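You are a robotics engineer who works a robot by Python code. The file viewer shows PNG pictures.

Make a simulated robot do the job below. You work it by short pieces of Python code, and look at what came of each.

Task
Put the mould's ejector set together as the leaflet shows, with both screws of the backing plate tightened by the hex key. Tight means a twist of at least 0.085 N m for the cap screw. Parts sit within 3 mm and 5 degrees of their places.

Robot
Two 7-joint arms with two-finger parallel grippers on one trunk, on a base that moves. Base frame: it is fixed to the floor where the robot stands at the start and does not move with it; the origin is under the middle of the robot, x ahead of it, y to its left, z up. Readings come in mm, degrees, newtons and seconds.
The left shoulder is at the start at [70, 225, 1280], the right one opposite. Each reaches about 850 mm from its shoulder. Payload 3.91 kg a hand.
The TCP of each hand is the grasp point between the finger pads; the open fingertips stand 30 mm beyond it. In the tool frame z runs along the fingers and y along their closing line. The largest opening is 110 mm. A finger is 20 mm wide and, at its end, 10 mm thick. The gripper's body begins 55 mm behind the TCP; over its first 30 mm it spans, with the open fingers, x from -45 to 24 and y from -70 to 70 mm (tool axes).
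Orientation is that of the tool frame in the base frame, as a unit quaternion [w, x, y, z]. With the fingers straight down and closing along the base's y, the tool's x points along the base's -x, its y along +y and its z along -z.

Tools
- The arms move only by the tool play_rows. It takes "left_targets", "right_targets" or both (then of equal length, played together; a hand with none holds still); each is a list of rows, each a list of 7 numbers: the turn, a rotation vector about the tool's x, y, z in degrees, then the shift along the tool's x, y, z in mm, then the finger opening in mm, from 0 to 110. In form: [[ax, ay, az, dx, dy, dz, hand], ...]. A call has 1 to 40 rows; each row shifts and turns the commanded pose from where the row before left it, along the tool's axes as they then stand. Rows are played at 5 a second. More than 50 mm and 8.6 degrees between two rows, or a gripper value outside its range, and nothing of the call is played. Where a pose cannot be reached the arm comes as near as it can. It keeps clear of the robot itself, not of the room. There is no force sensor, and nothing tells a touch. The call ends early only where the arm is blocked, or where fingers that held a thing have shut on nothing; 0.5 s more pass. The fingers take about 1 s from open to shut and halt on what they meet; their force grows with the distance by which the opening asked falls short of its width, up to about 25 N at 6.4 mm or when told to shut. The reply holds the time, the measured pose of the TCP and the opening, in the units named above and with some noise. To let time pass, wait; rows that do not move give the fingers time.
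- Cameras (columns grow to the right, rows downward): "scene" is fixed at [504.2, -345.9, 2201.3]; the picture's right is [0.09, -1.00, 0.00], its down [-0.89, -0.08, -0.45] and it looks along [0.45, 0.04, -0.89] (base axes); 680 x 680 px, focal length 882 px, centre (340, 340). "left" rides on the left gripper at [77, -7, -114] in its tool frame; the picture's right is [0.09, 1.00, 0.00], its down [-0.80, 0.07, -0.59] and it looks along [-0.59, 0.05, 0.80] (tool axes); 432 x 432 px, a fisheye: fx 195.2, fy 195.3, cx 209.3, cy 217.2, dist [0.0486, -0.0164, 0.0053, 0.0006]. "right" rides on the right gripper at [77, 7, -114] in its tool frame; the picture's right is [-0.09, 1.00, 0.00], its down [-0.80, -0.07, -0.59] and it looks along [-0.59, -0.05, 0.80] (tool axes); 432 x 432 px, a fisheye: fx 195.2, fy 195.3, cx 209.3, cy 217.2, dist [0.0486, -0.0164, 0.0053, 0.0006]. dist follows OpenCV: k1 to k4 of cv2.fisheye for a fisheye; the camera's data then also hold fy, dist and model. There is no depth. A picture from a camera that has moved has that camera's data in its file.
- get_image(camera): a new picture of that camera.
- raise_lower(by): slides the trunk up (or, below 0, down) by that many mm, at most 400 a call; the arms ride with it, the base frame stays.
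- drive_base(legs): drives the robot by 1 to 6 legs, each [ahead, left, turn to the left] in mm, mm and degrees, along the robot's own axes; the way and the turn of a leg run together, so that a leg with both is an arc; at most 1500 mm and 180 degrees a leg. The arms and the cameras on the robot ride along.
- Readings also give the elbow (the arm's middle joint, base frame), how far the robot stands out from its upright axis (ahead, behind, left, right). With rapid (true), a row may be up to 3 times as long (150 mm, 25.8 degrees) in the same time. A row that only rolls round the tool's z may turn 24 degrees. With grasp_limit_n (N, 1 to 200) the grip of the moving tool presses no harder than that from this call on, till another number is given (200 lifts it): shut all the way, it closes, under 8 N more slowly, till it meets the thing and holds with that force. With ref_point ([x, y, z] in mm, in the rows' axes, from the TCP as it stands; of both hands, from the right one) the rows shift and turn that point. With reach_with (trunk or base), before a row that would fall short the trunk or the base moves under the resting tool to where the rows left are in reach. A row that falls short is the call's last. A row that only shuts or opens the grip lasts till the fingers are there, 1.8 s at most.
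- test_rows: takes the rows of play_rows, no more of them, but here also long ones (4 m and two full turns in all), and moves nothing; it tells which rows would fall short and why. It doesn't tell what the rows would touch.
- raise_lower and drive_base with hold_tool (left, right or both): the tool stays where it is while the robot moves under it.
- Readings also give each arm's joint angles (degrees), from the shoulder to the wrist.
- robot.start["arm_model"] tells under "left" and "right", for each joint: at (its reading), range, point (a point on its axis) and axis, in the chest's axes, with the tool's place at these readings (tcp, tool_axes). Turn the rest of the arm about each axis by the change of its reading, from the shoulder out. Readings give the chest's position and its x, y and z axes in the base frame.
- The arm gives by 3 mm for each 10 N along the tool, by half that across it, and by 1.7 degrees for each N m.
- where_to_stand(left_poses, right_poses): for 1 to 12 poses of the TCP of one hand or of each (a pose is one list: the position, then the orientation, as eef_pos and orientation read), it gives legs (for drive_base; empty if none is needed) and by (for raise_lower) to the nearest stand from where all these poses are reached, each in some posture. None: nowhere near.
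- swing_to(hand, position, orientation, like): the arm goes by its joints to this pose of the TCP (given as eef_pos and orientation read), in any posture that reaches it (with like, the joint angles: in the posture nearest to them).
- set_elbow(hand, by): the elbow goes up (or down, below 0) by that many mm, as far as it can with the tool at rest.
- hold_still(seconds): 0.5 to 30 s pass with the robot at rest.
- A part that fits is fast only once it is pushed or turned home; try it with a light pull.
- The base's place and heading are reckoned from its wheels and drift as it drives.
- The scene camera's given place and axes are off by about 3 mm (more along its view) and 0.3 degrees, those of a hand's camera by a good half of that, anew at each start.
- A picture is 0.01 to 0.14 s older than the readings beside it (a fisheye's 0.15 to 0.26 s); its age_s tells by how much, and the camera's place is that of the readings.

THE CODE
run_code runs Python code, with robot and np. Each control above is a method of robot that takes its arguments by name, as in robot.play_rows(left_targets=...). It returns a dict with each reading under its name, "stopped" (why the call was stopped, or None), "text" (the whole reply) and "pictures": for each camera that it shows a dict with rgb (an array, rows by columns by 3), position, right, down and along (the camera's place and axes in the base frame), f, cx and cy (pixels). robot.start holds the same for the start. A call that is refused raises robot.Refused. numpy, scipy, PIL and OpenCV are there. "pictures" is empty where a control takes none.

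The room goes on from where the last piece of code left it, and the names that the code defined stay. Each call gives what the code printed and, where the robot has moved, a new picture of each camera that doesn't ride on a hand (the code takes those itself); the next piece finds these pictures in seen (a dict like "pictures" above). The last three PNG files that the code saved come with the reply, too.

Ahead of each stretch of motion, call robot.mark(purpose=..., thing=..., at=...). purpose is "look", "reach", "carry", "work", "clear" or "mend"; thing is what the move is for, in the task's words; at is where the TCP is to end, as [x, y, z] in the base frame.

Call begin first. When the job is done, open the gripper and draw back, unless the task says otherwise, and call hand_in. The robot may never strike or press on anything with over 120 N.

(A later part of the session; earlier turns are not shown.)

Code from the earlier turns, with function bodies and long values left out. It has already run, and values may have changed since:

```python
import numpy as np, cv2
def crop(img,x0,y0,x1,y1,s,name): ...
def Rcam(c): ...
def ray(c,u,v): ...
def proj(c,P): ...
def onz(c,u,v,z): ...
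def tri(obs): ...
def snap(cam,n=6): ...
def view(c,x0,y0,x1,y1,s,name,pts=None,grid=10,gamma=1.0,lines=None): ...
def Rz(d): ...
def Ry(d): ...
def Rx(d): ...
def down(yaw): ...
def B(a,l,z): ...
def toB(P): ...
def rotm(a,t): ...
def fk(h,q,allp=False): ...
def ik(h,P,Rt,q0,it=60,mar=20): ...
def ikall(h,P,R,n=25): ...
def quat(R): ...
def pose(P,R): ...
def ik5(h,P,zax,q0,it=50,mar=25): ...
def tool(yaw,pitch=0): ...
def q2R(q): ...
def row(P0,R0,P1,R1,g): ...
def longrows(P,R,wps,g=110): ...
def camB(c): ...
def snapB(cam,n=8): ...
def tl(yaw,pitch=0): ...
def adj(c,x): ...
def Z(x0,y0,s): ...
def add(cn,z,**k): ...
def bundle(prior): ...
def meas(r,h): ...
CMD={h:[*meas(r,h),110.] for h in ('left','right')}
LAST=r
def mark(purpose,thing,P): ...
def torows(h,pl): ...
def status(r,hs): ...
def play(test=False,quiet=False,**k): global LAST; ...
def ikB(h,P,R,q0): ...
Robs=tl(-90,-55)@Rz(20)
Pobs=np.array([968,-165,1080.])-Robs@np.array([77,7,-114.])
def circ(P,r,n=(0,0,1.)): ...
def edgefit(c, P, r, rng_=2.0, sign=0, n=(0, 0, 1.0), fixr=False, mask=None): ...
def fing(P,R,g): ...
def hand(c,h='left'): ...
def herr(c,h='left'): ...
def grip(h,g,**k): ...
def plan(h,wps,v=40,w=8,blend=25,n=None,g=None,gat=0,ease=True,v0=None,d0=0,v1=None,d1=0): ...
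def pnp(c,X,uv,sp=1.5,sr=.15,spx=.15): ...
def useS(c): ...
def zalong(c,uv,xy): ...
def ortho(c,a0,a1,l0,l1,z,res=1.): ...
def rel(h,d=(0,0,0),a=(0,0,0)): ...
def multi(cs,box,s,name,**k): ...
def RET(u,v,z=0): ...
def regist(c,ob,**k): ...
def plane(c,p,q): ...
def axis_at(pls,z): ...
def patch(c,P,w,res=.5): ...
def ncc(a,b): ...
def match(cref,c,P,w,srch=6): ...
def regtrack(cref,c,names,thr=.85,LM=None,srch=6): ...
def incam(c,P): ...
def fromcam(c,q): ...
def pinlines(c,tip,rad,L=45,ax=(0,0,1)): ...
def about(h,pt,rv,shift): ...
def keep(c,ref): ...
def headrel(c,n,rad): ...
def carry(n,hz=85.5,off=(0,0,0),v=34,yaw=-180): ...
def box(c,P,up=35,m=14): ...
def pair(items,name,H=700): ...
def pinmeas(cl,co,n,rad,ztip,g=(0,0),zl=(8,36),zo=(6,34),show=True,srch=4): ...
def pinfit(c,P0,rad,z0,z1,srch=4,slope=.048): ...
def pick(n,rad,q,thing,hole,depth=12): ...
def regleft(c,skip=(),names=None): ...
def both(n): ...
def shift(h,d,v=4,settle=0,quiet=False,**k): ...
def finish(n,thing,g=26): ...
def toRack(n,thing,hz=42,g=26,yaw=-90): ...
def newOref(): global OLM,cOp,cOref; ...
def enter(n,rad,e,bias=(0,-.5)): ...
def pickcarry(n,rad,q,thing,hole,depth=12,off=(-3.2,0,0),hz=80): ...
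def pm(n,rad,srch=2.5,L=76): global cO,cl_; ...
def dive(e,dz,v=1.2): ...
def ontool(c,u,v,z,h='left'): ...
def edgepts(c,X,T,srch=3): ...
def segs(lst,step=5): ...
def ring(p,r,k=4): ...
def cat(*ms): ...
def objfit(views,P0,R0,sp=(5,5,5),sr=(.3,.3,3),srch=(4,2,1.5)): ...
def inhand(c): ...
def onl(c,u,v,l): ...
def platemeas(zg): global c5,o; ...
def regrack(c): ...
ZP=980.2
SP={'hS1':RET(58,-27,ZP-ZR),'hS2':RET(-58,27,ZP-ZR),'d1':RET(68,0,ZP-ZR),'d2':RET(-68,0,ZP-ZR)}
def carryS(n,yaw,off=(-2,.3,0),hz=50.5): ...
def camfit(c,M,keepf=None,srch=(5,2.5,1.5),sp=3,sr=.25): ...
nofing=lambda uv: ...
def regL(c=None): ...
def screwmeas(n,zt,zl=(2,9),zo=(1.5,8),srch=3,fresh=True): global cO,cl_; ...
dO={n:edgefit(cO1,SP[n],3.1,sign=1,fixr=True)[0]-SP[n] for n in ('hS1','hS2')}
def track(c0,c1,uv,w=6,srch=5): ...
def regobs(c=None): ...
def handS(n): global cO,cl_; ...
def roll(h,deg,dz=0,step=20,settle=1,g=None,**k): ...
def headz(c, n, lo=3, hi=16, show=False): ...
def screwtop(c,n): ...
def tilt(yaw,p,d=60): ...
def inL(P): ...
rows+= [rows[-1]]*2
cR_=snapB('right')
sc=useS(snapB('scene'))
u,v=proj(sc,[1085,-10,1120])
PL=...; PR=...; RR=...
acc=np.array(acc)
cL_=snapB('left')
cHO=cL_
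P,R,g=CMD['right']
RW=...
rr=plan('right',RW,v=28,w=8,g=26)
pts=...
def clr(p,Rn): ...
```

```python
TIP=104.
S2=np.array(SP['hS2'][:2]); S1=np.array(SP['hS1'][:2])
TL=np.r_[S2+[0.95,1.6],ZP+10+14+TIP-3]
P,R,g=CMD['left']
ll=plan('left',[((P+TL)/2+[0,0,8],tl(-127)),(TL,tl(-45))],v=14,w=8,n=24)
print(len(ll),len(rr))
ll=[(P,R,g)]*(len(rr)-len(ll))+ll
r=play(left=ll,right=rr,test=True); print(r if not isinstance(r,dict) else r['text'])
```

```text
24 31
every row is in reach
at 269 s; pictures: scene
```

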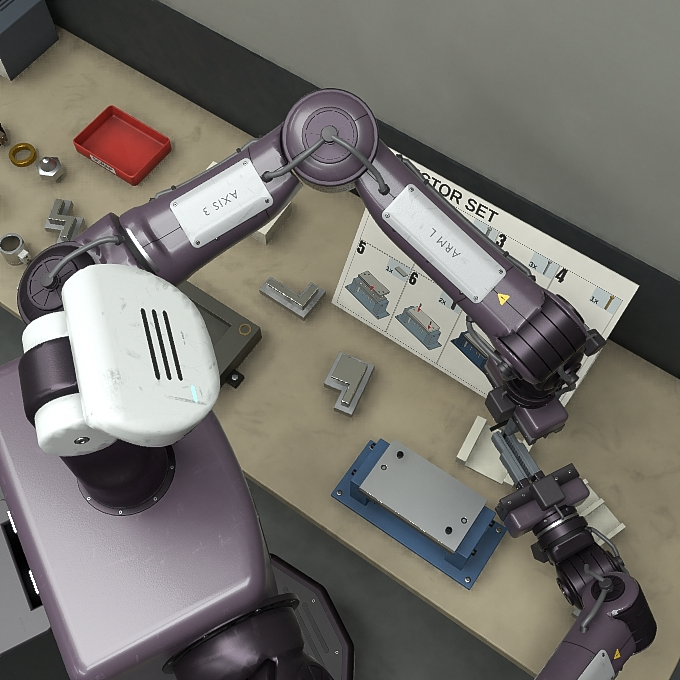

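```python
def boxpts(lo,hi,s=12):
    g=[np.linspace(a,b,max(2,int((b-a)/s)+1)) for a,b in zip(lo,hi)]
    return np.array(np.meshgrid(*g)).reshape(3,-1).T
HB_=np.r_[boxpts([-10,-28,-55],[10,28,30]),boxpts([-45,-70,-85],[24,70,-55]),boxpts([-55,-55,-260],[55,55,-85],18),boxpts([50,-30,-145],[105,30,-90])]
KP=boxpts([-1,-1,30],[1,1,104],6)
from scipy.spatial import cKDTree
def hd(l,r): 
    A=l[0]+np.r_[HB_,KP]@l[1].T; Bq=r[0]+HB_@r[1].T
    return round(cKDTree(A).query(Bq)[0].min())
ds=[hd(l,r) for l,r in zip(ll,rr)]; print(ds)
```

```text
[3, 9, 16, 24, 29, 33, 36, 40, 36, 33, 29, 26, 23, 26, 29, 31, 32, 32, 36, 35, 40, 44, 36, 43, 52, 56, 61, 60, 61, 67, 70]
at 269 s; pictures: none, as the robot has not moved
```

```python
mark('clear','hex key',Pobs)
grip('right',26)
P,R,g=CMD['left']
ll=plan('left',[((P+TL)/2+[0,0,8],tl(-127)),(TL,tl(-45))],v=14,w=8,n=24)
play(right=rr[:9])
mark('carry','hex key',TL)
r2=rr[9:]; r2=r2+[r2[-1]]*(26-len(r2)); ll=ll+[ll[-1]]*2
play(left=ll,right=r2)
cL_=snapB('left'); cR_=snapB('right')
view(cL_,160,110,260,240,7,'a.png',gamma=0.8)
u,v=proj(cR_,[*S2,ZP+30])
view(cR_,int(u)-70,int(v)-70,int(u)+70,int(v)+90,6,'b.png')
```

```text
right at [1071.6   -28.17 1072.7 ] err [-2.4   0.88  2.7 ] rot [ 0.23 -0.23  0.68] grip 25.7 q [ 31.  32. -44.  69. -57.  45.  11.]
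  t 269.4 stopped None chest z 1415.4
right at [1057.96  -88.74 1062.2 ] err [-2.33  0.08 -0.31] rot [ 0.6  -0.29  0.13] grip 25.7 q [ 60.  40. -72.  71. -66.  32. -31.]
  t 271.7 stopped None chest z 1415.4
left at [ 954.72   -8.82 1107.9 ] err [0.54 0.22 2.7 ] rot [ 0.24  0.08 -0.29] grip 4.5 q [ 100.   -2. -107.   95.  -72.    8.  170.]
right at [ 932.94 -111.68  958.2 ] err [-2.14  0.07  0.9 ] rot [0.39 0.01 0.22] grip 25.7 q [  68.   42. -110.   68.  -53.   52. -161.]
  t 277.1 stopped None chest z 1415.8
Traceback (most recent call last):
  File "code110", line 12, in <module>
    view(cR_,int(u)-70,int(v)-70,int(u)+70,int(v)+90,6,'b.png')
    ~~~~^^^^^^^^^^^^^^^^^^^^^^^^^^^^^^^^^^^^^^^^^^^^^^^^^^^^^^^
  File "code3", line 41, in view
    im=Image.fromarray(a).resize((int(a.shape[1]*s),int(a.shape[0]*s)),Image.BICUBIC); d=ImageDraw.Draw(im)
ValueError: height and width must be > 0
at 277 s; pictures: scene, a.png
```

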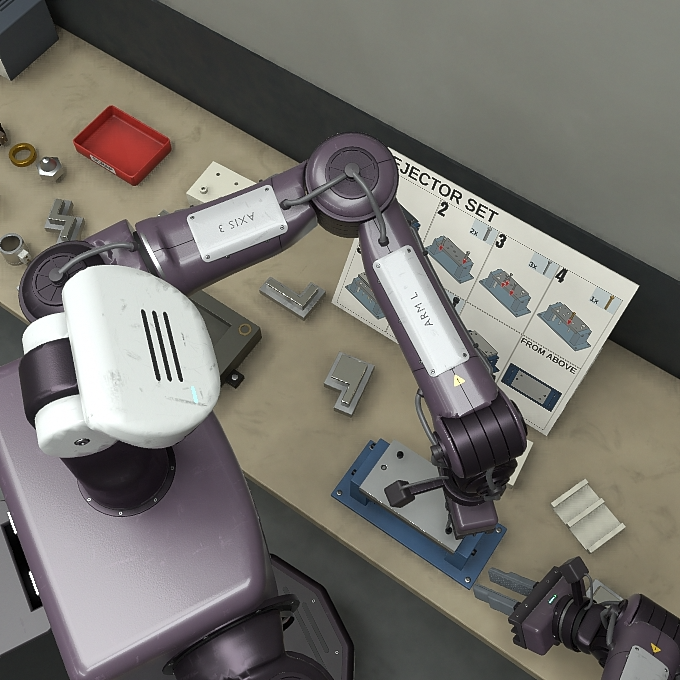

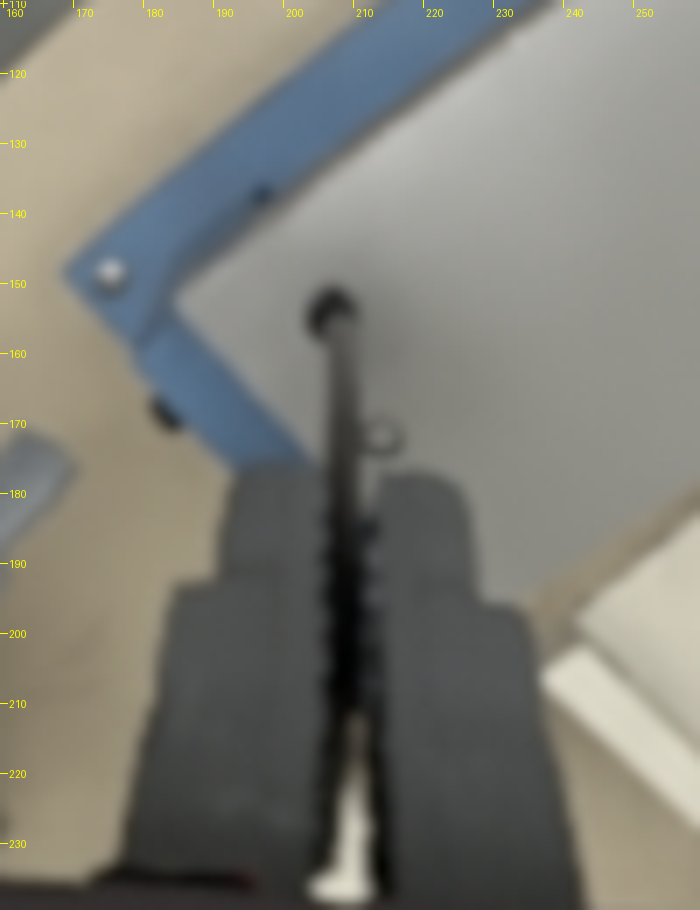

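```python
print(u,v)
view(cR_,max(int(u)-90,0),0,int(u)+90,170,5,'b.png')
pair_=None
view(cL_,185,170,235,245,12,'a.png',gamma=0.5)
view(cHO,185,170,235,245,12,'c.png',gamma=0.5)
```

```text
179.35631094546537 63.93969298213344
at 277 s; pictures: b.png, a.png, c.png
```

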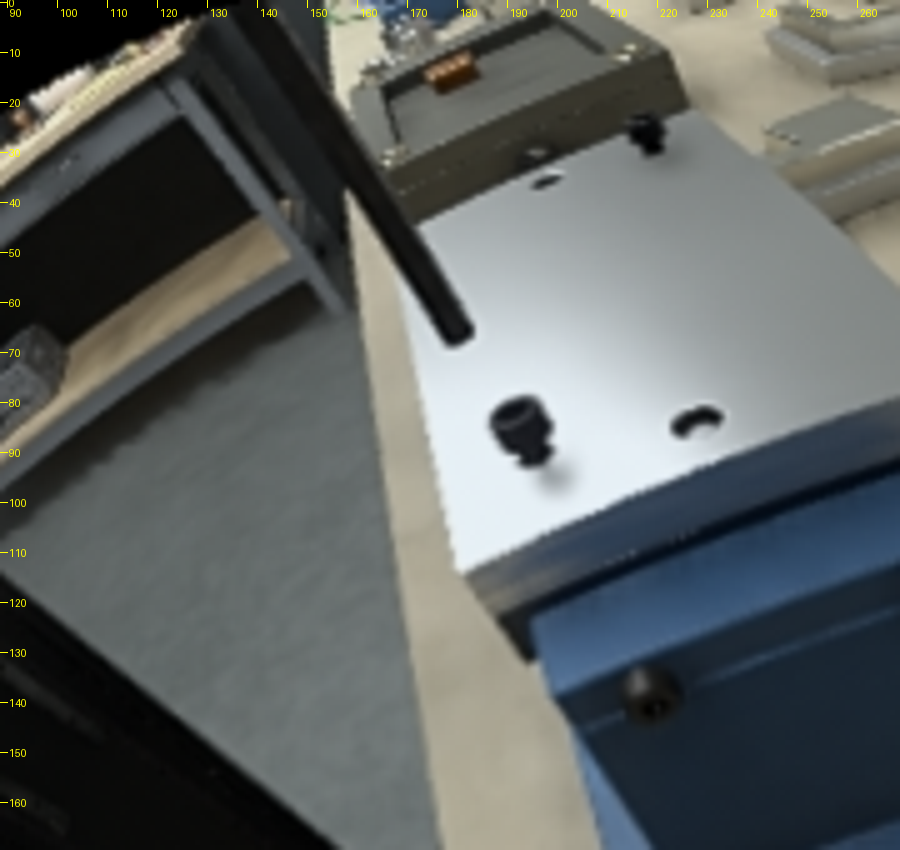

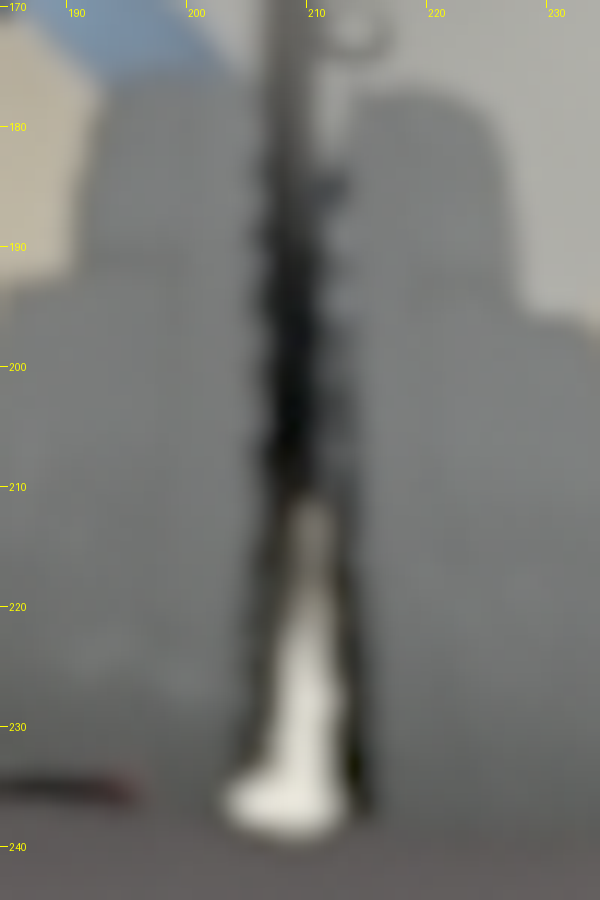

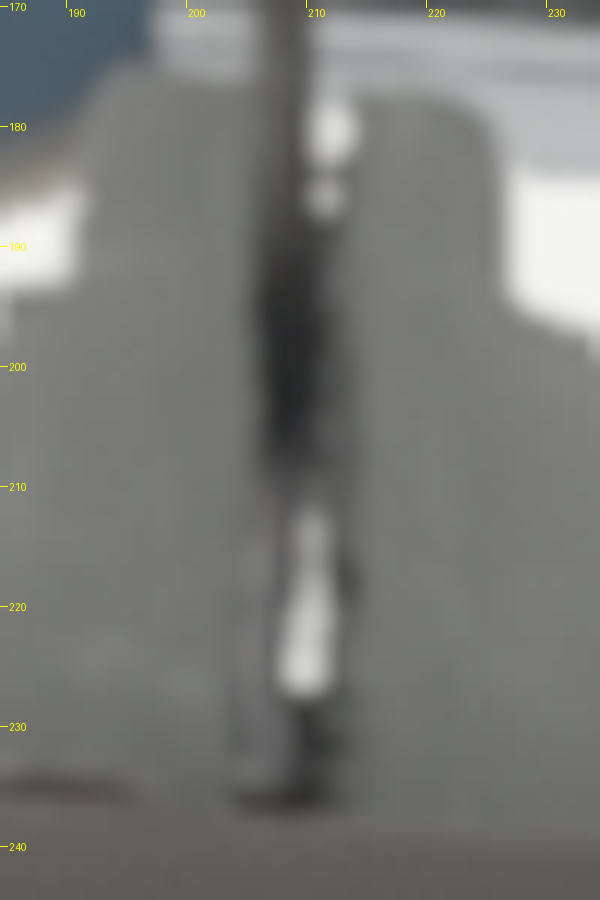

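```python
print([j['range'] for j in robot.start['arm_model']['left']['joints']] if 'joints' in robot.start['arm_model']['left'] else robot.start['arm_model']['left'].keys())
cO=regobs()
print('headz',headz(cO,'hS2'), dO)
try:
    cL=regL(); print(hand(cL,'left')[0]-np.r_[S2,0])
except Exception as e: print('regL',e)
view(cO,160,50,215,105,15,'b.png',pts=[proj(cO,[*S2,ZP+z]) for z in (0,4,10,20,26,30)],gamma=0.6)
view(cL,190,140,230,180,18,'a.png',pts=[proj(cL,[*S2,ZP+z]) for z in (0,10,26,60)]+[proj(cL,[*SP[k][:2],ZP]) for k in ('d1','d2')],gamma=0.7)
```

```text
dict_keys(['at', 'range', 'point', 'axis', 'slides', 'tcp', 'tool_axes'])
  obs rms 0.12 17 [-0.85 -0.47  0.75]
headz 10.05 {'hS1': array([ 0.13, -0.81,  0.  ]), 'hS2': array([-0.4 , -0.29,  0.  ])}
  camfit [ 3.07 -1.52 -0.65  0.01  0.05  0.3 ] median px 0.1
[   1.06    1.88 1106.48]
at 277 s; pictures: b.png, a.png
```

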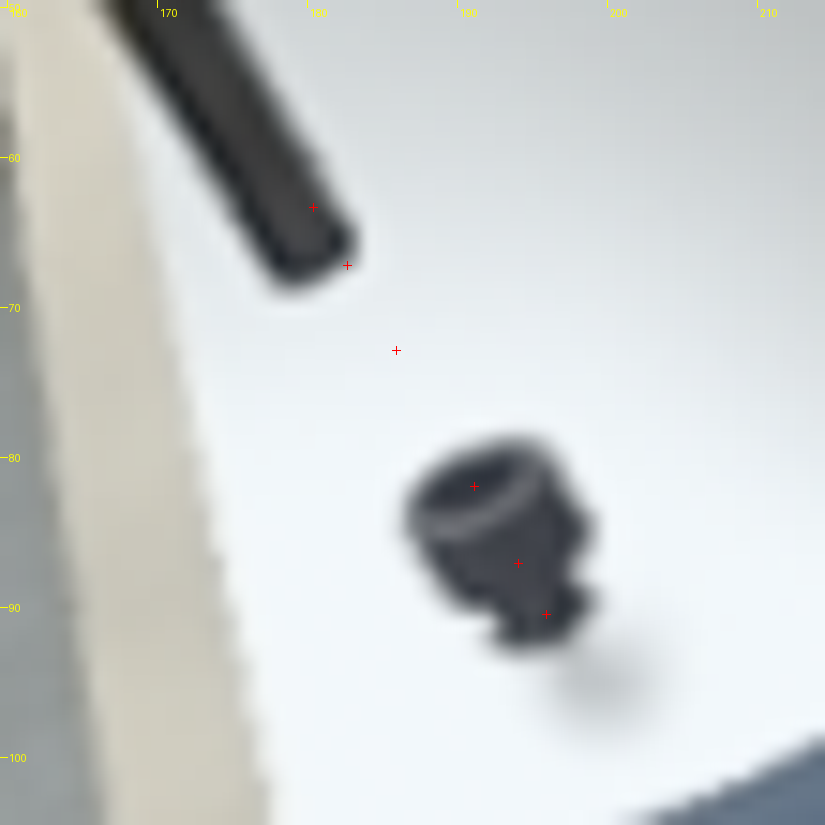

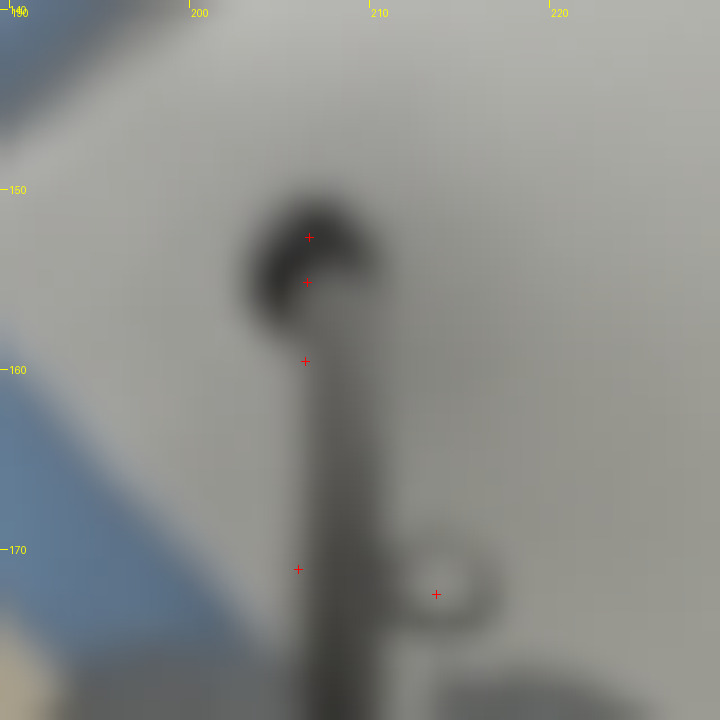

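```python
print(robot.start['arm_model']['left']['range'])
from scipy.ndimage import map_coordinates
def gray(c): return np.asarray(c['img'] if c.get('img') is not None else c['rgb'],float).mean(2) if np.asarray(c['img']).ndim==3 else np.asarray(c['img'],float)
def rodline(c,P0,z0,z1,rad=2.7,srch=3.5,dz=1.0):
    G=gray(c); out=[]
    for z in np.arange(z0,z1,dz):
        p=np.array(proj(c,[P0[0],P0[1],z])); q=np.array(proj(c,[P0[0],P0[1],z+1]))
        t=(q-p)/np.linalg.norm(q-p); nrm=np.array([-t[1],t[0]])
        d=np.array([P0[0],P0[1],z])-c['position']; side=np.cross(d,[0,0,1]); side/=np.linalg.norm(side)
        k=(np.array(proj(c,np.array([P0[0],P0[1],z])+side))-p)@nrm
        w=abs(k)*rad
        s=np.arange(-w-srch-2,w+srch+2,0.1)
        prof=map_coordinates(G,[p[1]+s*nrm[1]-0.5*HALF,p[0]+s*nrm[0]-0.5*HALF],order=3,mode='nearest')
        gr=np.gradient(prof); iw=int(round(w/0.1))
        sc_=[(-gr[i-iw]+gr[i+iw]) for i in range(iw+10,len(s)-iw-10)]
        i=int(np.argmax(sc_))+iw+10
        a=i-iw-9+int(np.argmin(gr[i-iw-9:i-iw+10])); b=i+iw-9+int(np.argmax(gr[i+iw-9:i+iw+10]))
        out.append((z,(s[a]+s[b])/2/k,(s[b]-s[a])/abs(k),min(-gr[a],gr[b])*10))
    return np.array(out),side[:2]
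HALF=0
for c,z0,z1 in((cO,ZP+30,ZP+55),(cL,ZP+30,ZP+50)):
    o,sd=rodline(c,S2+[-1.5,3],z0,z1,dz=2)
    print(sd); print(o.T)
# screw head check in observer
o,sd=rodline(cO,S2,ZP+5.5,ZP+9,rad=5,dz=0.7); print(o.T)
pl=[pinfit(cO,np.r_[S2+[-1.5,3],ZP+30],2.7,ZP+30,ZP+50),pinfit(cL,np.r_[S2+[-1.5,3],ZP+30],2.7,ZP+30,ZP+50)]
for z in (28,40,50): print(z,axis_at(pl,ZP+z)[:2]-S2)
```

```text
[[-66.0, 170.0], [-23.0, 147.0], [-147.0, 147.0], [2.0, 144.0], [-84.0, 84.0], [-115.0, 115.0], [-172.0, 172.0]]
[1.   0.08]
[[1010.2  1012.2  1014.2  1016.2  1018.2  1020.2  1022.2  1024.2  1026.2  1028.2  1030.2  1032.2  1034.2 ]
 [  -0.07    0.1     0.04    0.02    0.04    0.09    0.07   -0.03   -0.23   -0.39   -0.27    0.35   -0.3 ]
 [   5.27    5.3     5.34    5.29    5.33    5.43    5.54    5.35    4.8     4.62    4.72    5.68    4.65]
 [  91.19  101.72   93.21  109.9    94.27   94.37  110.23   78.3    52.74   24.19   26.72   23.2    36.28]]
[-0.66 -0.75]
[[1010.2  1012.2  1014.2  1016.2  1018.2  1020.2  1022.2  1024.2  1026.2  1028.2 ]
 [   0.85    0.54   -1.01   -0.97   -1.14   -1.26   -1.12   -1.08   -1.15   -1.16]
 [   6.43    6.27    5.13    4.76    4.83    5.      4.64    4.5     4.56    4.73]
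 [   7.83    7.97   10.27   11.06   11.21   11.99   13.26   14.65   16.24   18.23]]
[[985.7  986.4  987.1  987.8  988.5 ]
 [  0.14   0.09   0.07   0.1    0.13]
 [  9.28   9.16   9.31   9.36   9.25]
 [116.73 111.58 109.59 114.2  107.32]]
   fit r 1.7   fit r 1.728 [-69.08  63.66]
40 [-68.22  62.89]
50 [-67.5   62.24]
at 277 s; pictures: none, as the robot has not moved
```

```python
def keymeas(n,guess,ztip,zo=(3,20),zl=(8,26),fresh=True,show=False):
    global cO,cL
    S=np.array(SP[n][:2])
    if fresh: cO=regobs(); cL=regL()
    P0=S+np.array(guess,float)
    for it in range(2):
        A=[];b=[];info=[]
        for c,zz,bias in((cO,zo,biasO[n]),(cL,zl,0)):
            o,sd=rodline(c,P0,ztip+zz[0],ztip+zz[1],srch=3.0 if it==0 else 1.0)
            w=o[:,3]>0.5*np.median(o[:,3])
            m=np.median(o[w,1]); A.append(sd); b.append(m); info.append((round(float(np.std(o[w,1])),2),round(float(np.median(o[w,2])),1)))
        P0=P0+np.linalg.solve(np.array(A),np.array(b))
    e=P0-S-np.linalg.solve(np.array(A),np.array([biasO[n],0]))
    print('  key-screw',e,'obs',round(A[0]@e,2),'left',round(A[1]@e,2),info)
    if show: showk(n)
    return e
def showk(n):
    S=np.array(SP[n][:2])
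    u,v=proj(cO,[*S,ZP+15]); u=int(u);v=int(v)
    view(cO,u-28,max(v-28,0),u+28,max(v-28,0)+56,13,'b.png',gamma=0.55)
    view(cL,188,138,228,178,16,'a.png',gamma=0.7,pts=[proj(cL,[*S,ZP])])
def tipz(c,xy,z0):
    G=gray(c); d=c['position'][:2]-xy; d/=np.linalg.norm(d)
    zs=np.arange(z0-5,z0+5,0.05); uv=np.array([proj(c,[*(xy+2.4*d),z]) for z in zs])
    pr=map_coordinates(G,[uv[:,1],uv[:,0]],order=3)
    return zs[np.argmin(np.gradient(pr))]
biasO={'hS2':0.1}
o,sd=rodline(cO,S1,ZP+6,ZP+9,rad=5,dz=0.7,srch=1); print('S1 head',o.T)
e=keymeas('hS2',[-1.7,4.7],ZP+27,fresh=False)
tz=tipz(cO,S2+e,ZP+27); print(tz-ZP, 'cmd z - tip',CMD['left'][0][2]-tz)
for z in (99,101): print(ontool(cL,208.2,154.8,z,'left'))
```

```text
S1 head [[986.2  986.9  987.6  988.3  989.  ]
 [  0.01  -0.12  -0.19  -0.51  -1.87]
 [  9.03   8.77   8.39   8.74   9.22]
 [ 70.49  57.76  39.92  23.21  10.61]]
  key-screw [-1.7   4.63] obs -1.33 left -2.43 [(0.05, 5.4), (0.31, 4.7)]
24.699999999997544 cmd z - tip 100.30000000000246
[ 5.5  -0.63 99.  ]
[  4.84  -0.58 101.  ]
at 277 s; pictures: none, as the robot has not moved
```

```python
Pq,Rq=hand(cL,'left'); print(Rq[:,2], Rq.T@(np.r_[S2+e,tz]-Pq))
DT=100.3; biasO['hS1']=0.0
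def ztip(): return CMD['left'][0][2]-DT
mark('work','cap screw',np.r_[CMD['left'][0][:2]-e,ZP+7+DT])
shift('left',[1.6,-4.0,-9.5],v=2.0,settle=2)
e=keymeas('hS2',[0,0.5],ztip(),show=True)
print(ztip()-ZP, tipz(cO,S2+e,ztip()+1.5)-ZP)
```

```text
[-0.  0. -1.] [  3.67  -0.01 101.59]
left at [ 956.86  -12.2  1098.5 ] err [1.09 0.84 2.8 ] rot [ 0.21 -0.14 -0.39] grip 4.5 q [  98.   -2. -108.   93.  -71.    7.  169.]
  t 278.9 stopped None chest z 1415.8
  obs rms 0.14 17 [-1.46 -0.36  0.83]
  camfit [ 2.25 -1.16 -0.88 -0.07  0.01  0.19] median px 0.11
  key-screw [-0.67  0.13] obs -0.66 left 0.34 [(0.05, 5.4), (0.35, 5.0)]
15.200000000000045 15.049999999996999
at 279 s; pictures: scene, b.png, a.png
```

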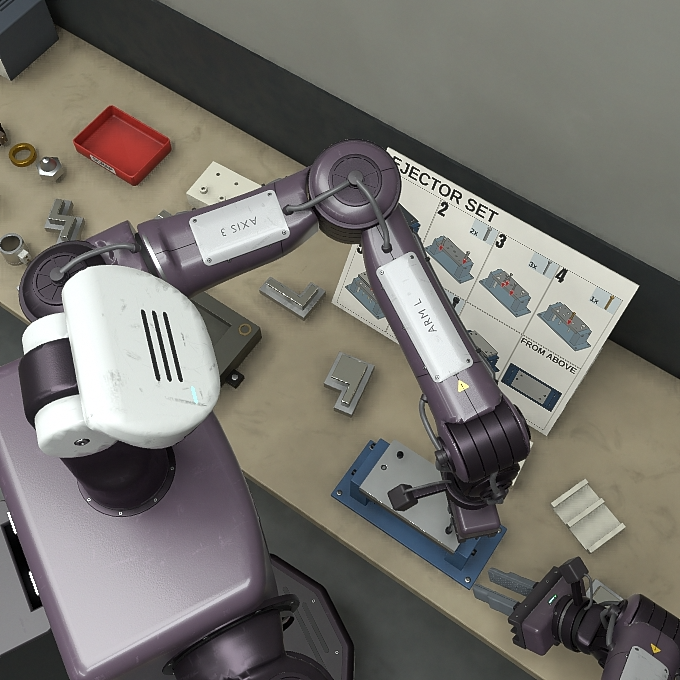

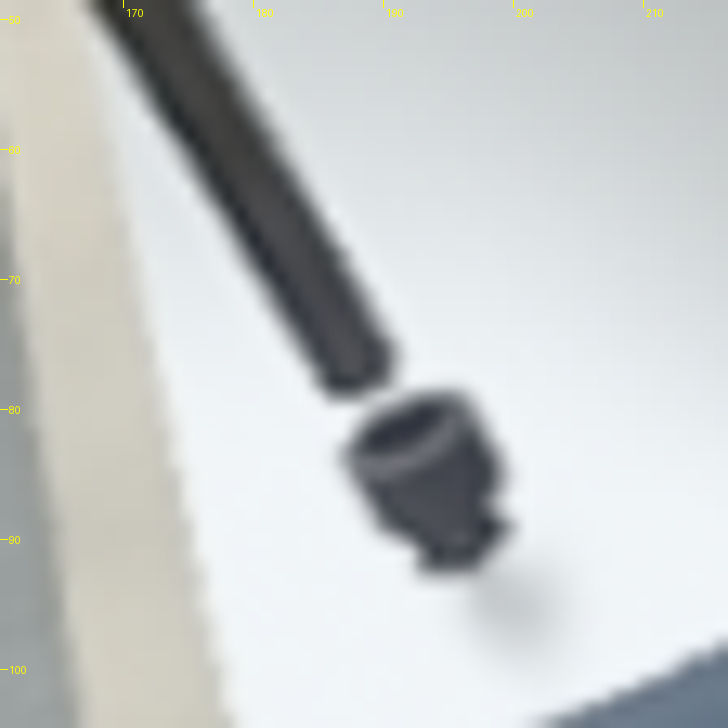

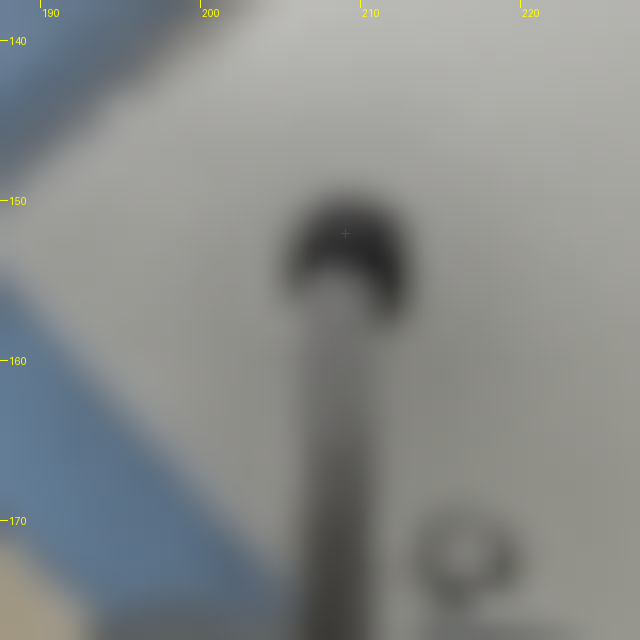

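```python
dive(np.array([-0.65,-0.05]),-6.8 if False else 6.8,v=1.2) if False else None
P,R,g=CMD['left']
rows=[(P+[0.65*min(1,i/2),0.05,-6.8*i/6],R,g) for i in range(1,7)]
play(left=rows+[rows[-1]])
e=keymeas('hS2',[0,0],ZP+12,show=True)
print(ztip()-ZP)
```

```text
left at [ 956.41  -12.22 1092.1 ] err [-0.01  0.76  3.2 ] rot [ 0.    0.   -0.29] grip 4.5 q [  98.   -3. -109.   92.  -70.    7.  168.]
  t 280.6 stopped None chest z 1414.8
  obs rms 0.13 16 [-1.55 -0.11  0.98]
  camfit [ 4.4  -0.75 -2.4  -0.01  0.01  0.2 ] median px 0.1
  key-screw [ 0.97 -0.46] obs 0.94 left -0.27 [(0.06, 5.4), (0.14, 4.8)]
8.400000000000091
at 281 s; pictures: scene, b.png, a.png
```

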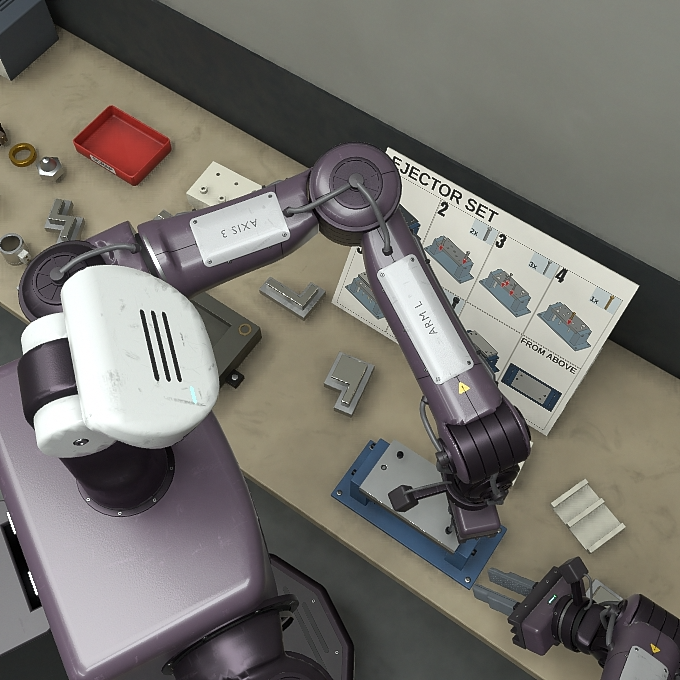

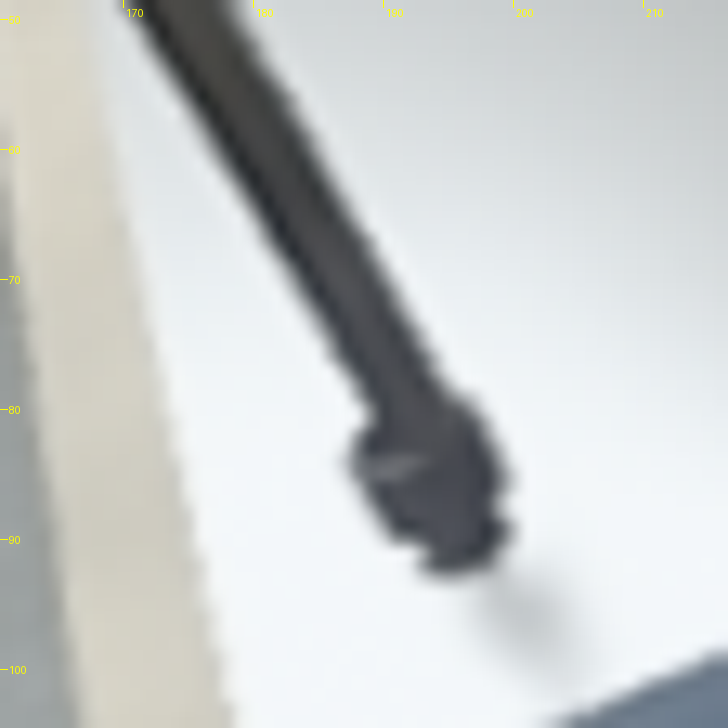

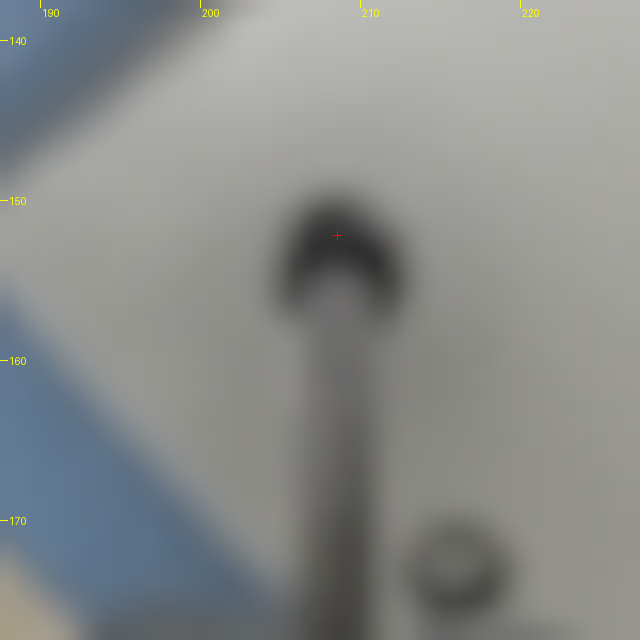

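```python
EX=np.array([2.5,0,0])
def krows(deg,d,n,nd=None):
    P,R,g=CMD['left']; K=P+R@EX; out=[]; nd=nd or n
    for i in range(1,n+1):
        Rn=R@Rz(deg*i/n); f=min(1,i/nd)
        out.append((K+np.array([d[0]*f,d[1]*f,d[2]*i/n])-Rn@EX,Rn,g))
    return out
print(np.round(Rz(10),2))
rows=krows(30,[-0.7,0.35,-0.8],5,2)
play(left=rows+[rows[-1]])
e=keymeas('hS2',[0,0],ZP+12,show=True)
print(ztip()-ZP)
```

```text
[[ 0.98 -0.17  0.  ]
 [ 0.17  0.98  0.  ]
 [ 0.    0.    1.  ]]
left at [ 954.7   -12.85 1091.9 ] err [0.1  0.43 3.8 ] rot [-0.13 -0.32 -0.04] grip 4.5 q [ 102.   -4. -112.   94.  -66.    9.  141.]
  t 282.0 stopped None chest z 1415.0
  obs rms 0.14 16 [-1.61 -0.07  0.99]
  camfit [-1.19 -4.48 -2.29 -0.1   0.21  2.56] median px 0.1
  key-screw [0.02 0.28] obs 0.04 left -0.13 [(0.05, 5.3), (0.47, 4.7)]
7.600000000000136
at 282 s; pictures: scene, b.png, a.png
```

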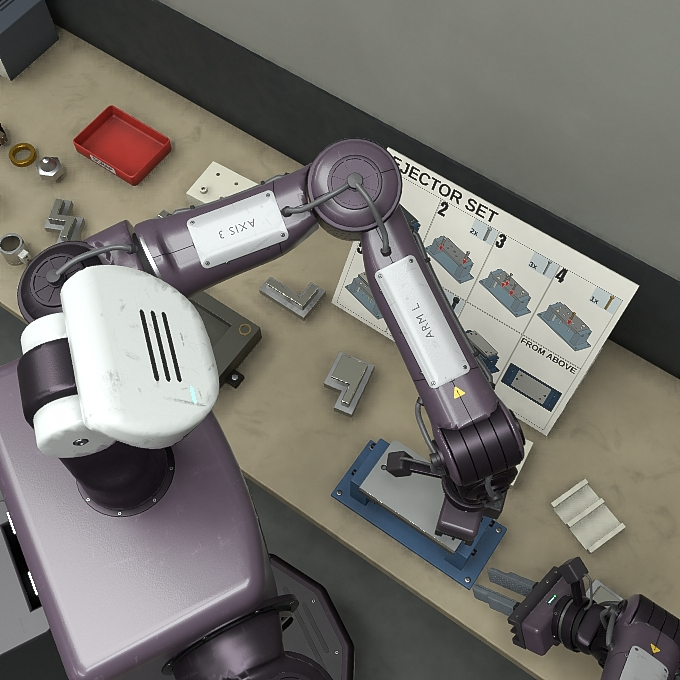

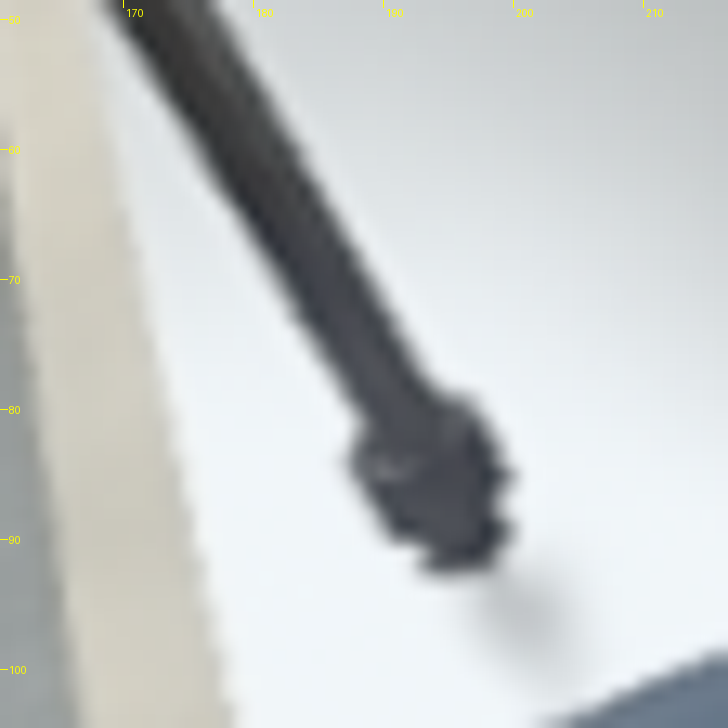

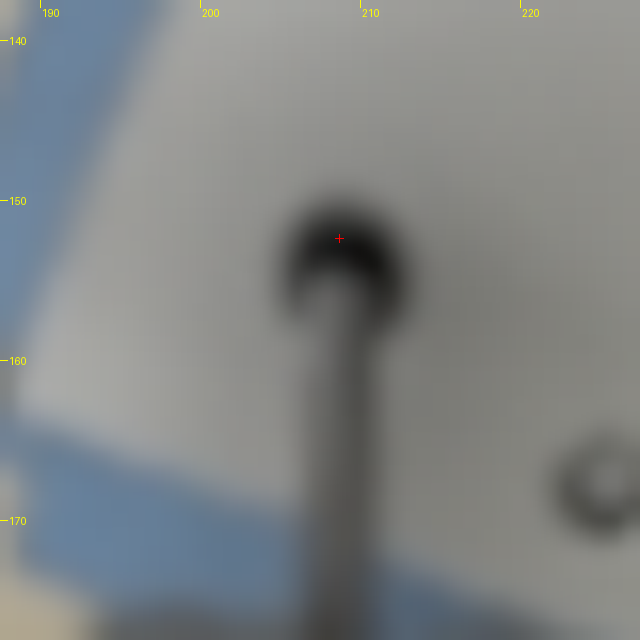

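```python
def lag(): return meas(LAST,'left')[0][2]-CMD['left'][0][2]-2.8
def tipact(): return meas(LAST,'left')[0][2]-2.8-DT-ZP
rows=krows(36,[0,0,-0.8],6,2)
play(left=rows+[rows[-1]])
e=keymeas('hS2',[0,0],ZP+12,show=True)
print(ztip()-ZP, 'tip',tipact())
```

```text
left at [ 953.16  -13.38 1091.4 ] err [ 0.1  -0.17  4.1 ] rot [-0.3  -0.35 -0.13] grip 4.5 q [ 106.   -6. -117.   95.  -60.   13.  108.]
  t 283.6 stopped None chest z 1414.5
  obs rms 0.13 17 [-1.57 -0.13  0.95]
  camfit [-1.04 -2.88 -0.53 -0.36  0.04  0.4 ] median px 0.11
  key-screw [-1.05 -2.53] obs -1.23 left 0.34 [(0.06, 5.4), (0.04, 4.6)]
6.800000000000182 tip 8.099999999999909
at 284 s; pictures: scene, b.png, a.png
```

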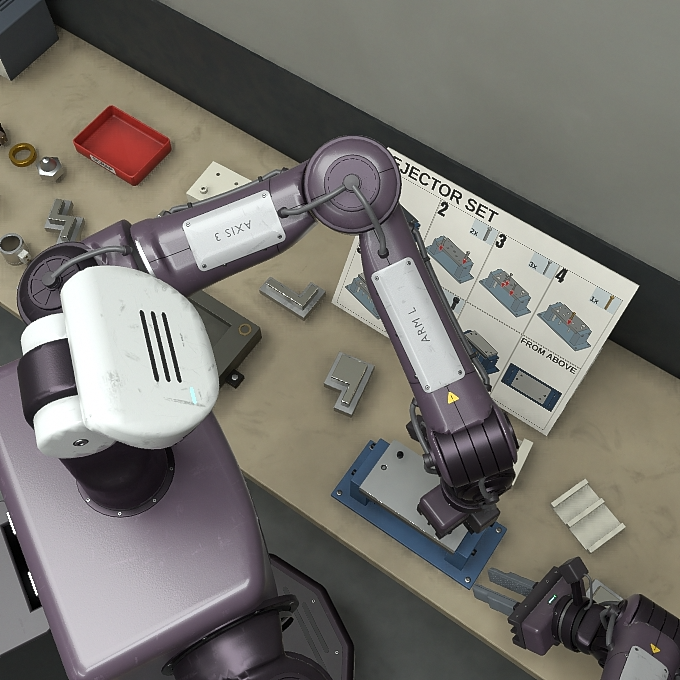

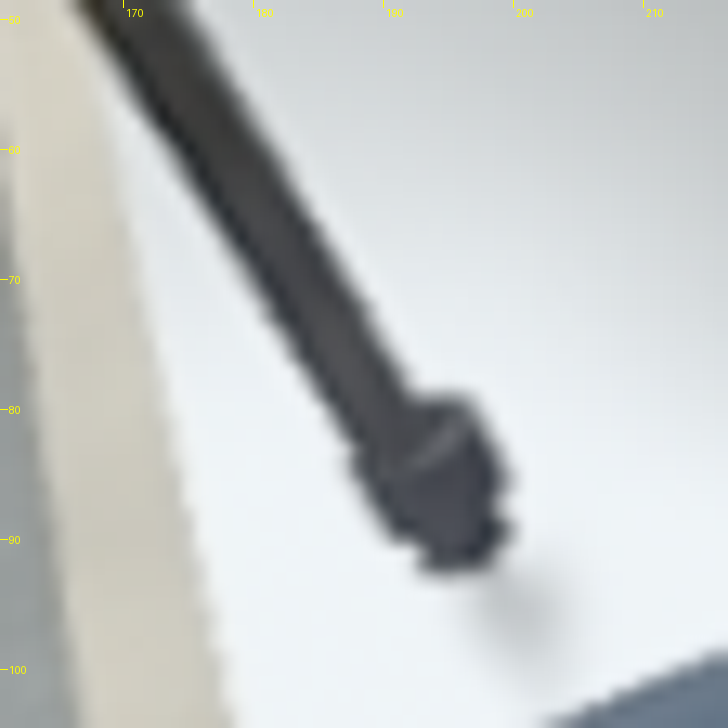

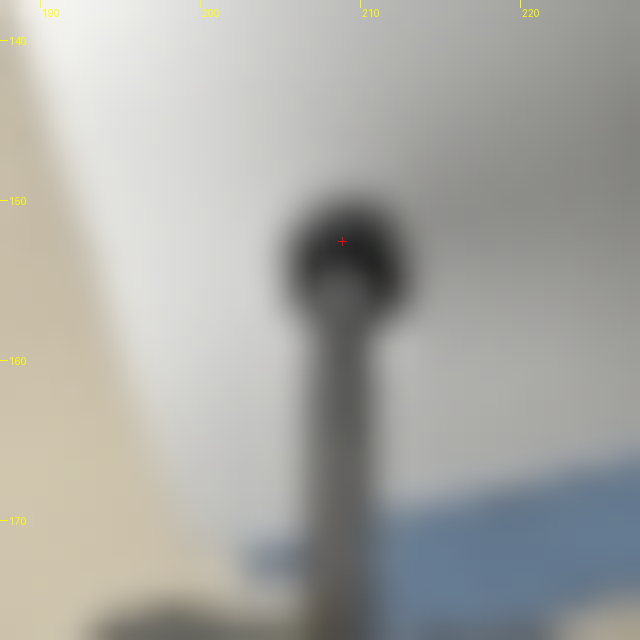

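```python
def avg(cam,n=8):
    cs=[snapB(cam) for i in range(n)]
    c=dict(cs[0]); c['img']=np.mean([np.asarray(x['img'],float) for x in cs],0); c['rgb']=np.mean([x['rgb'] for x in cs],0).round().astype(np.uint8); return c
print(np.asarray(cL['img']).shape, np.asarray(cL['img']).dtype)
for c in (cL_,cL):
    G=gray(c); print(np.round(G[186:222:2,208:212].mean(1)))
a=np.hstack([np.asarray(c['img'],float)[170:245,192:228] for c in (cHO,cL_,cL)])
from PIL import Image
Image.fromarray((255*(a/255)**0.5).astype(np.uint8)).resize((a.shape[1]*10,a.shape[0]*10),Image.BICUBIC).save('a.png')
a=np.hstack([np.asarray(c['img'],float)[70:98,180:204] for c in (cR_,cO)])
Image.fromarray(np.clip(a*3.5,0,255).astype(np.uint8)).resize((a.shape[1]*22,a.shape[0]*22),Image.LANCZOS).save('b.png')
print(hand(cL,'left')[0]-np.r_[S2,0], hand(cL,'left')[1][:,2])
```

```text
(432, 432, 3) float32
[16. 15. 11.  7.  8.  6.  5.  6.  4.  3.  4.  5.  7. 22. 32. 29. 32. 50.]
[21. 18. 17. 10. 11.  9.  7. 11. 11.  5.  7.  9.  8. 29. 43. 40. 47. 68.]
[  -1.92   -2.72 1091.85] [ 0.   -0.01 -1.  ]
at 284 s; pictures: a.png, b.png
```

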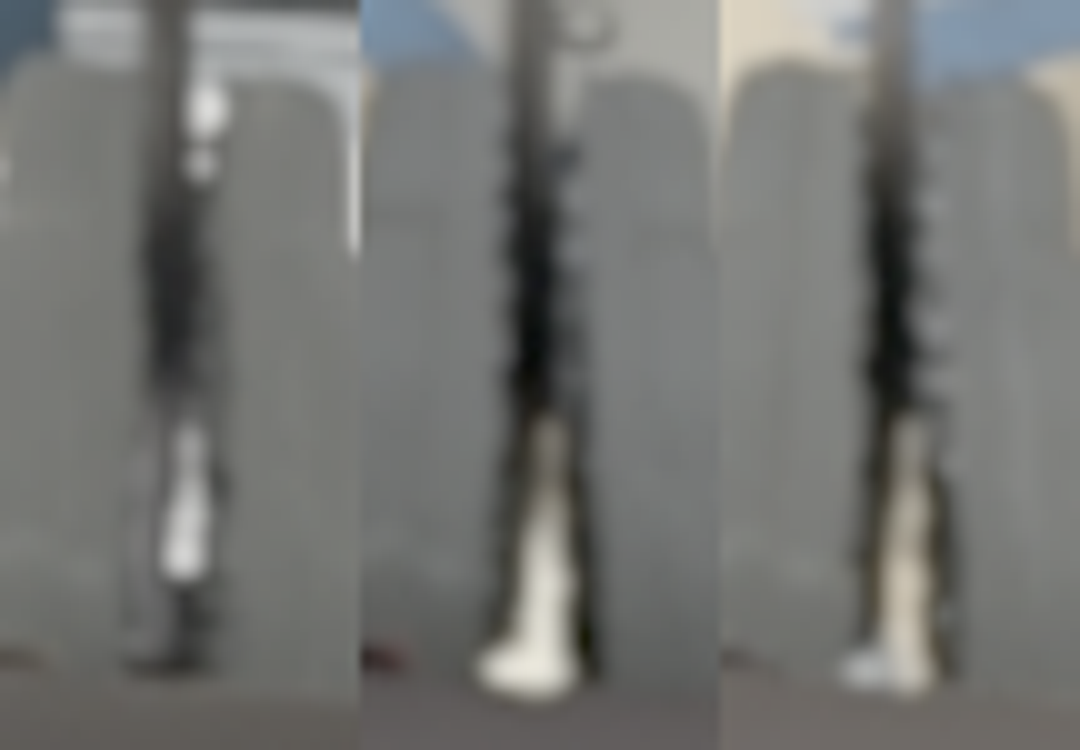

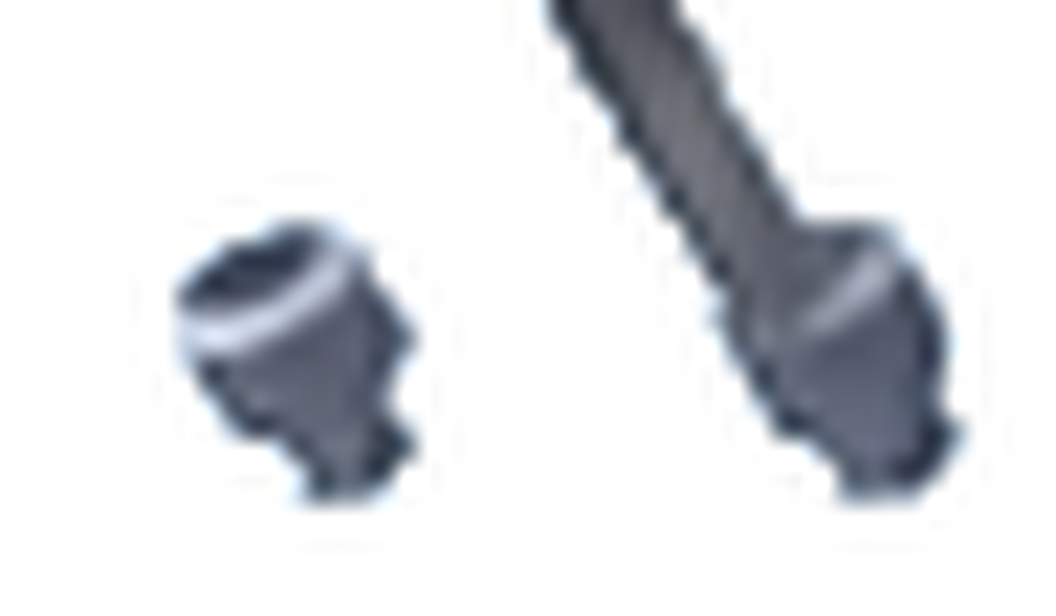

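```python
o,sd=rodline(cO,S2,ZP+5.5,ZP+9,rad=5,dz=0.7,srch=1); print(o.T)
o,sd=rodline(cO,S2+[-1,0],ZP+14,ZP+45,dz=2,srch=1.5); print(o.T)
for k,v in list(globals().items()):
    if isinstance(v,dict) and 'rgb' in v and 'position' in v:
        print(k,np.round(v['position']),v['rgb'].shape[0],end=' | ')
```

```text
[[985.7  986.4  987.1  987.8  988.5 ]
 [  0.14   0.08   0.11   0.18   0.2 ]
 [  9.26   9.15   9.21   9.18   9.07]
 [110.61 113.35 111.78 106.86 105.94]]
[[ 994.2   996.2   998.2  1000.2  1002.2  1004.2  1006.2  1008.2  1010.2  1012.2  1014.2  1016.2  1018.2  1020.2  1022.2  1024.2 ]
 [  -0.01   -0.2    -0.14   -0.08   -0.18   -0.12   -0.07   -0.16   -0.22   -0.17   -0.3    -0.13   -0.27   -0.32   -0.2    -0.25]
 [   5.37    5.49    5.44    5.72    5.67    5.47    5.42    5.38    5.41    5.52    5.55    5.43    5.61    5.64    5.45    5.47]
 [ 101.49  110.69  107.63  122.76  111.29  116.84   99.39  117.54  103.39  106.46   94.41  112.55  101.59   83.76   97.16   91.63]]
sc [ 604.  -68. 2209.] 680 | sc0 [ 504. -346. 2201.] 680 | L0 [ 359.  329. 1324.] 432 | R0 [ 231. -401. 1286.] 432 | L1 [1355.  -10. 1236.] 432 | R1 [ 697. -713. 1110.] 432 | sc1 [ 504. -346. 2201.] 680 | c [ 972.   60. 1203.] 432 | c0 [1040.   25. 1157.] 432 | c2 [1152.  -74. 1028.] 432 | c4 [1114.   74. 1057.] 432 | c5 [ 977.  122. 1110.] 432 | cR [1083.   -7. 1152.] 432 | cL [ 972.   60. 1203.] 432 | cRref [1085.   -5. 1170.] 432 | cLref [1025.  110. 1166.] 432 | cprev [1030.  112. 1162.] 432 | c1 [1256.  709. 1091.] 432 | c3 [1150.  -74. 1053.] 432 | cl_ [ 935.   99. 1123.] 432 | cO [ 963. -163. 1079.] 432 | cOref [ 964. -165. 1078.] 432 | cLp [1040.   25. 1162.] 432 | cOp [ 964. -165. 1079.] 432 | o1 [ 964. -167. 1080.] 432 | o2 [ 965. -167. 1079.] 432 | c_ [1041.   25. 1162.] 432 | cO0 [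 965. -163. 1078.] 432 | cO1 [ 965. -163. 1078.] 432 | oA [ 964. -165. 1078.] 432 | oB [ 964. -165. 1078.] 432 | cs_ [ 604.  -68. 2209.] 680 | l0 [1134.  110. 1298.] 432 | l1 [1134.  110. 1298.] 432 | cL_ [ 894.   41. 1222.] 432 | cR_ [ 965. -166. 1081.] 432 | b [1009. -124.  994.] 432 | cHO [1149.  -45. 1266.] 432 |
at 284 s; pictures: none, as the robot has not moved
```

```python
EX=np.zeros(3)
HIST=[]
def km(n='hS2',guess=(0,0),zt=None,show=True):
    e=keymeas(n,guess,max(ztip(),ZP+12) if zt is None else zt,show=show)
    P,R,g=CMD['left']; yaw=-np.degrees(np.arctan2(R[1,0],-R[0,0]))
    Ph,Rh=hand(cL,'left'); S=np.array(SP[n][:2])
    print('  yaw %.0f cmd'%yaw,P[:2]-S,'tip nominal %.1f read %.1f'%(ztip()-ZP,tipact()),'hole px',proj(cL,[*S,ZP]),'head px',proj(cL,[*S,ZP+10]),'regz-cmd %.1f'%(Ph[2]-P[2]))
    HIST.append((n,yaw,P.copy(),e,cO,cL)); return e
P,R,g=CMD['left']
rows=[(P+[1.6*max(0,(i-1)/3),0.4*max(0,(i-1)/3),5.5*i/4],R,g) for i in range(1,5)]
play(left=rows+[rows[-1]])
e=km()
```

```text
left at [ 954.62  -13.12 1094.7 ] err [-0.03 -0.32  1.9 ] rot [-0.15 -0.17  0.02] grip 4.5 q [ 106.   -6. -116.   95.  -61.   13.  108.]
  t 284.8 stopped None chest z 1414.5
  obs rms 0.1 15 [-1.33 -0.11  1.07]
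  camfit [-0.65 -0.12 -0.57 -0.38  0.06  0.16] median px 0.09
  key-screw [ 0.48 -1.06] obs 0.41 left -0.75 [(0.07, 5.5), (0.02, 4.7)]
  yaw -111 cmd [ 1.44 -2.17] tip nominal 12.3 read 11.4 hole px [208.04 153.49] head px [208.03 156.2 ] regz-cmd 2.3
at 285 s; pictures: scene, b.png, a.png
```

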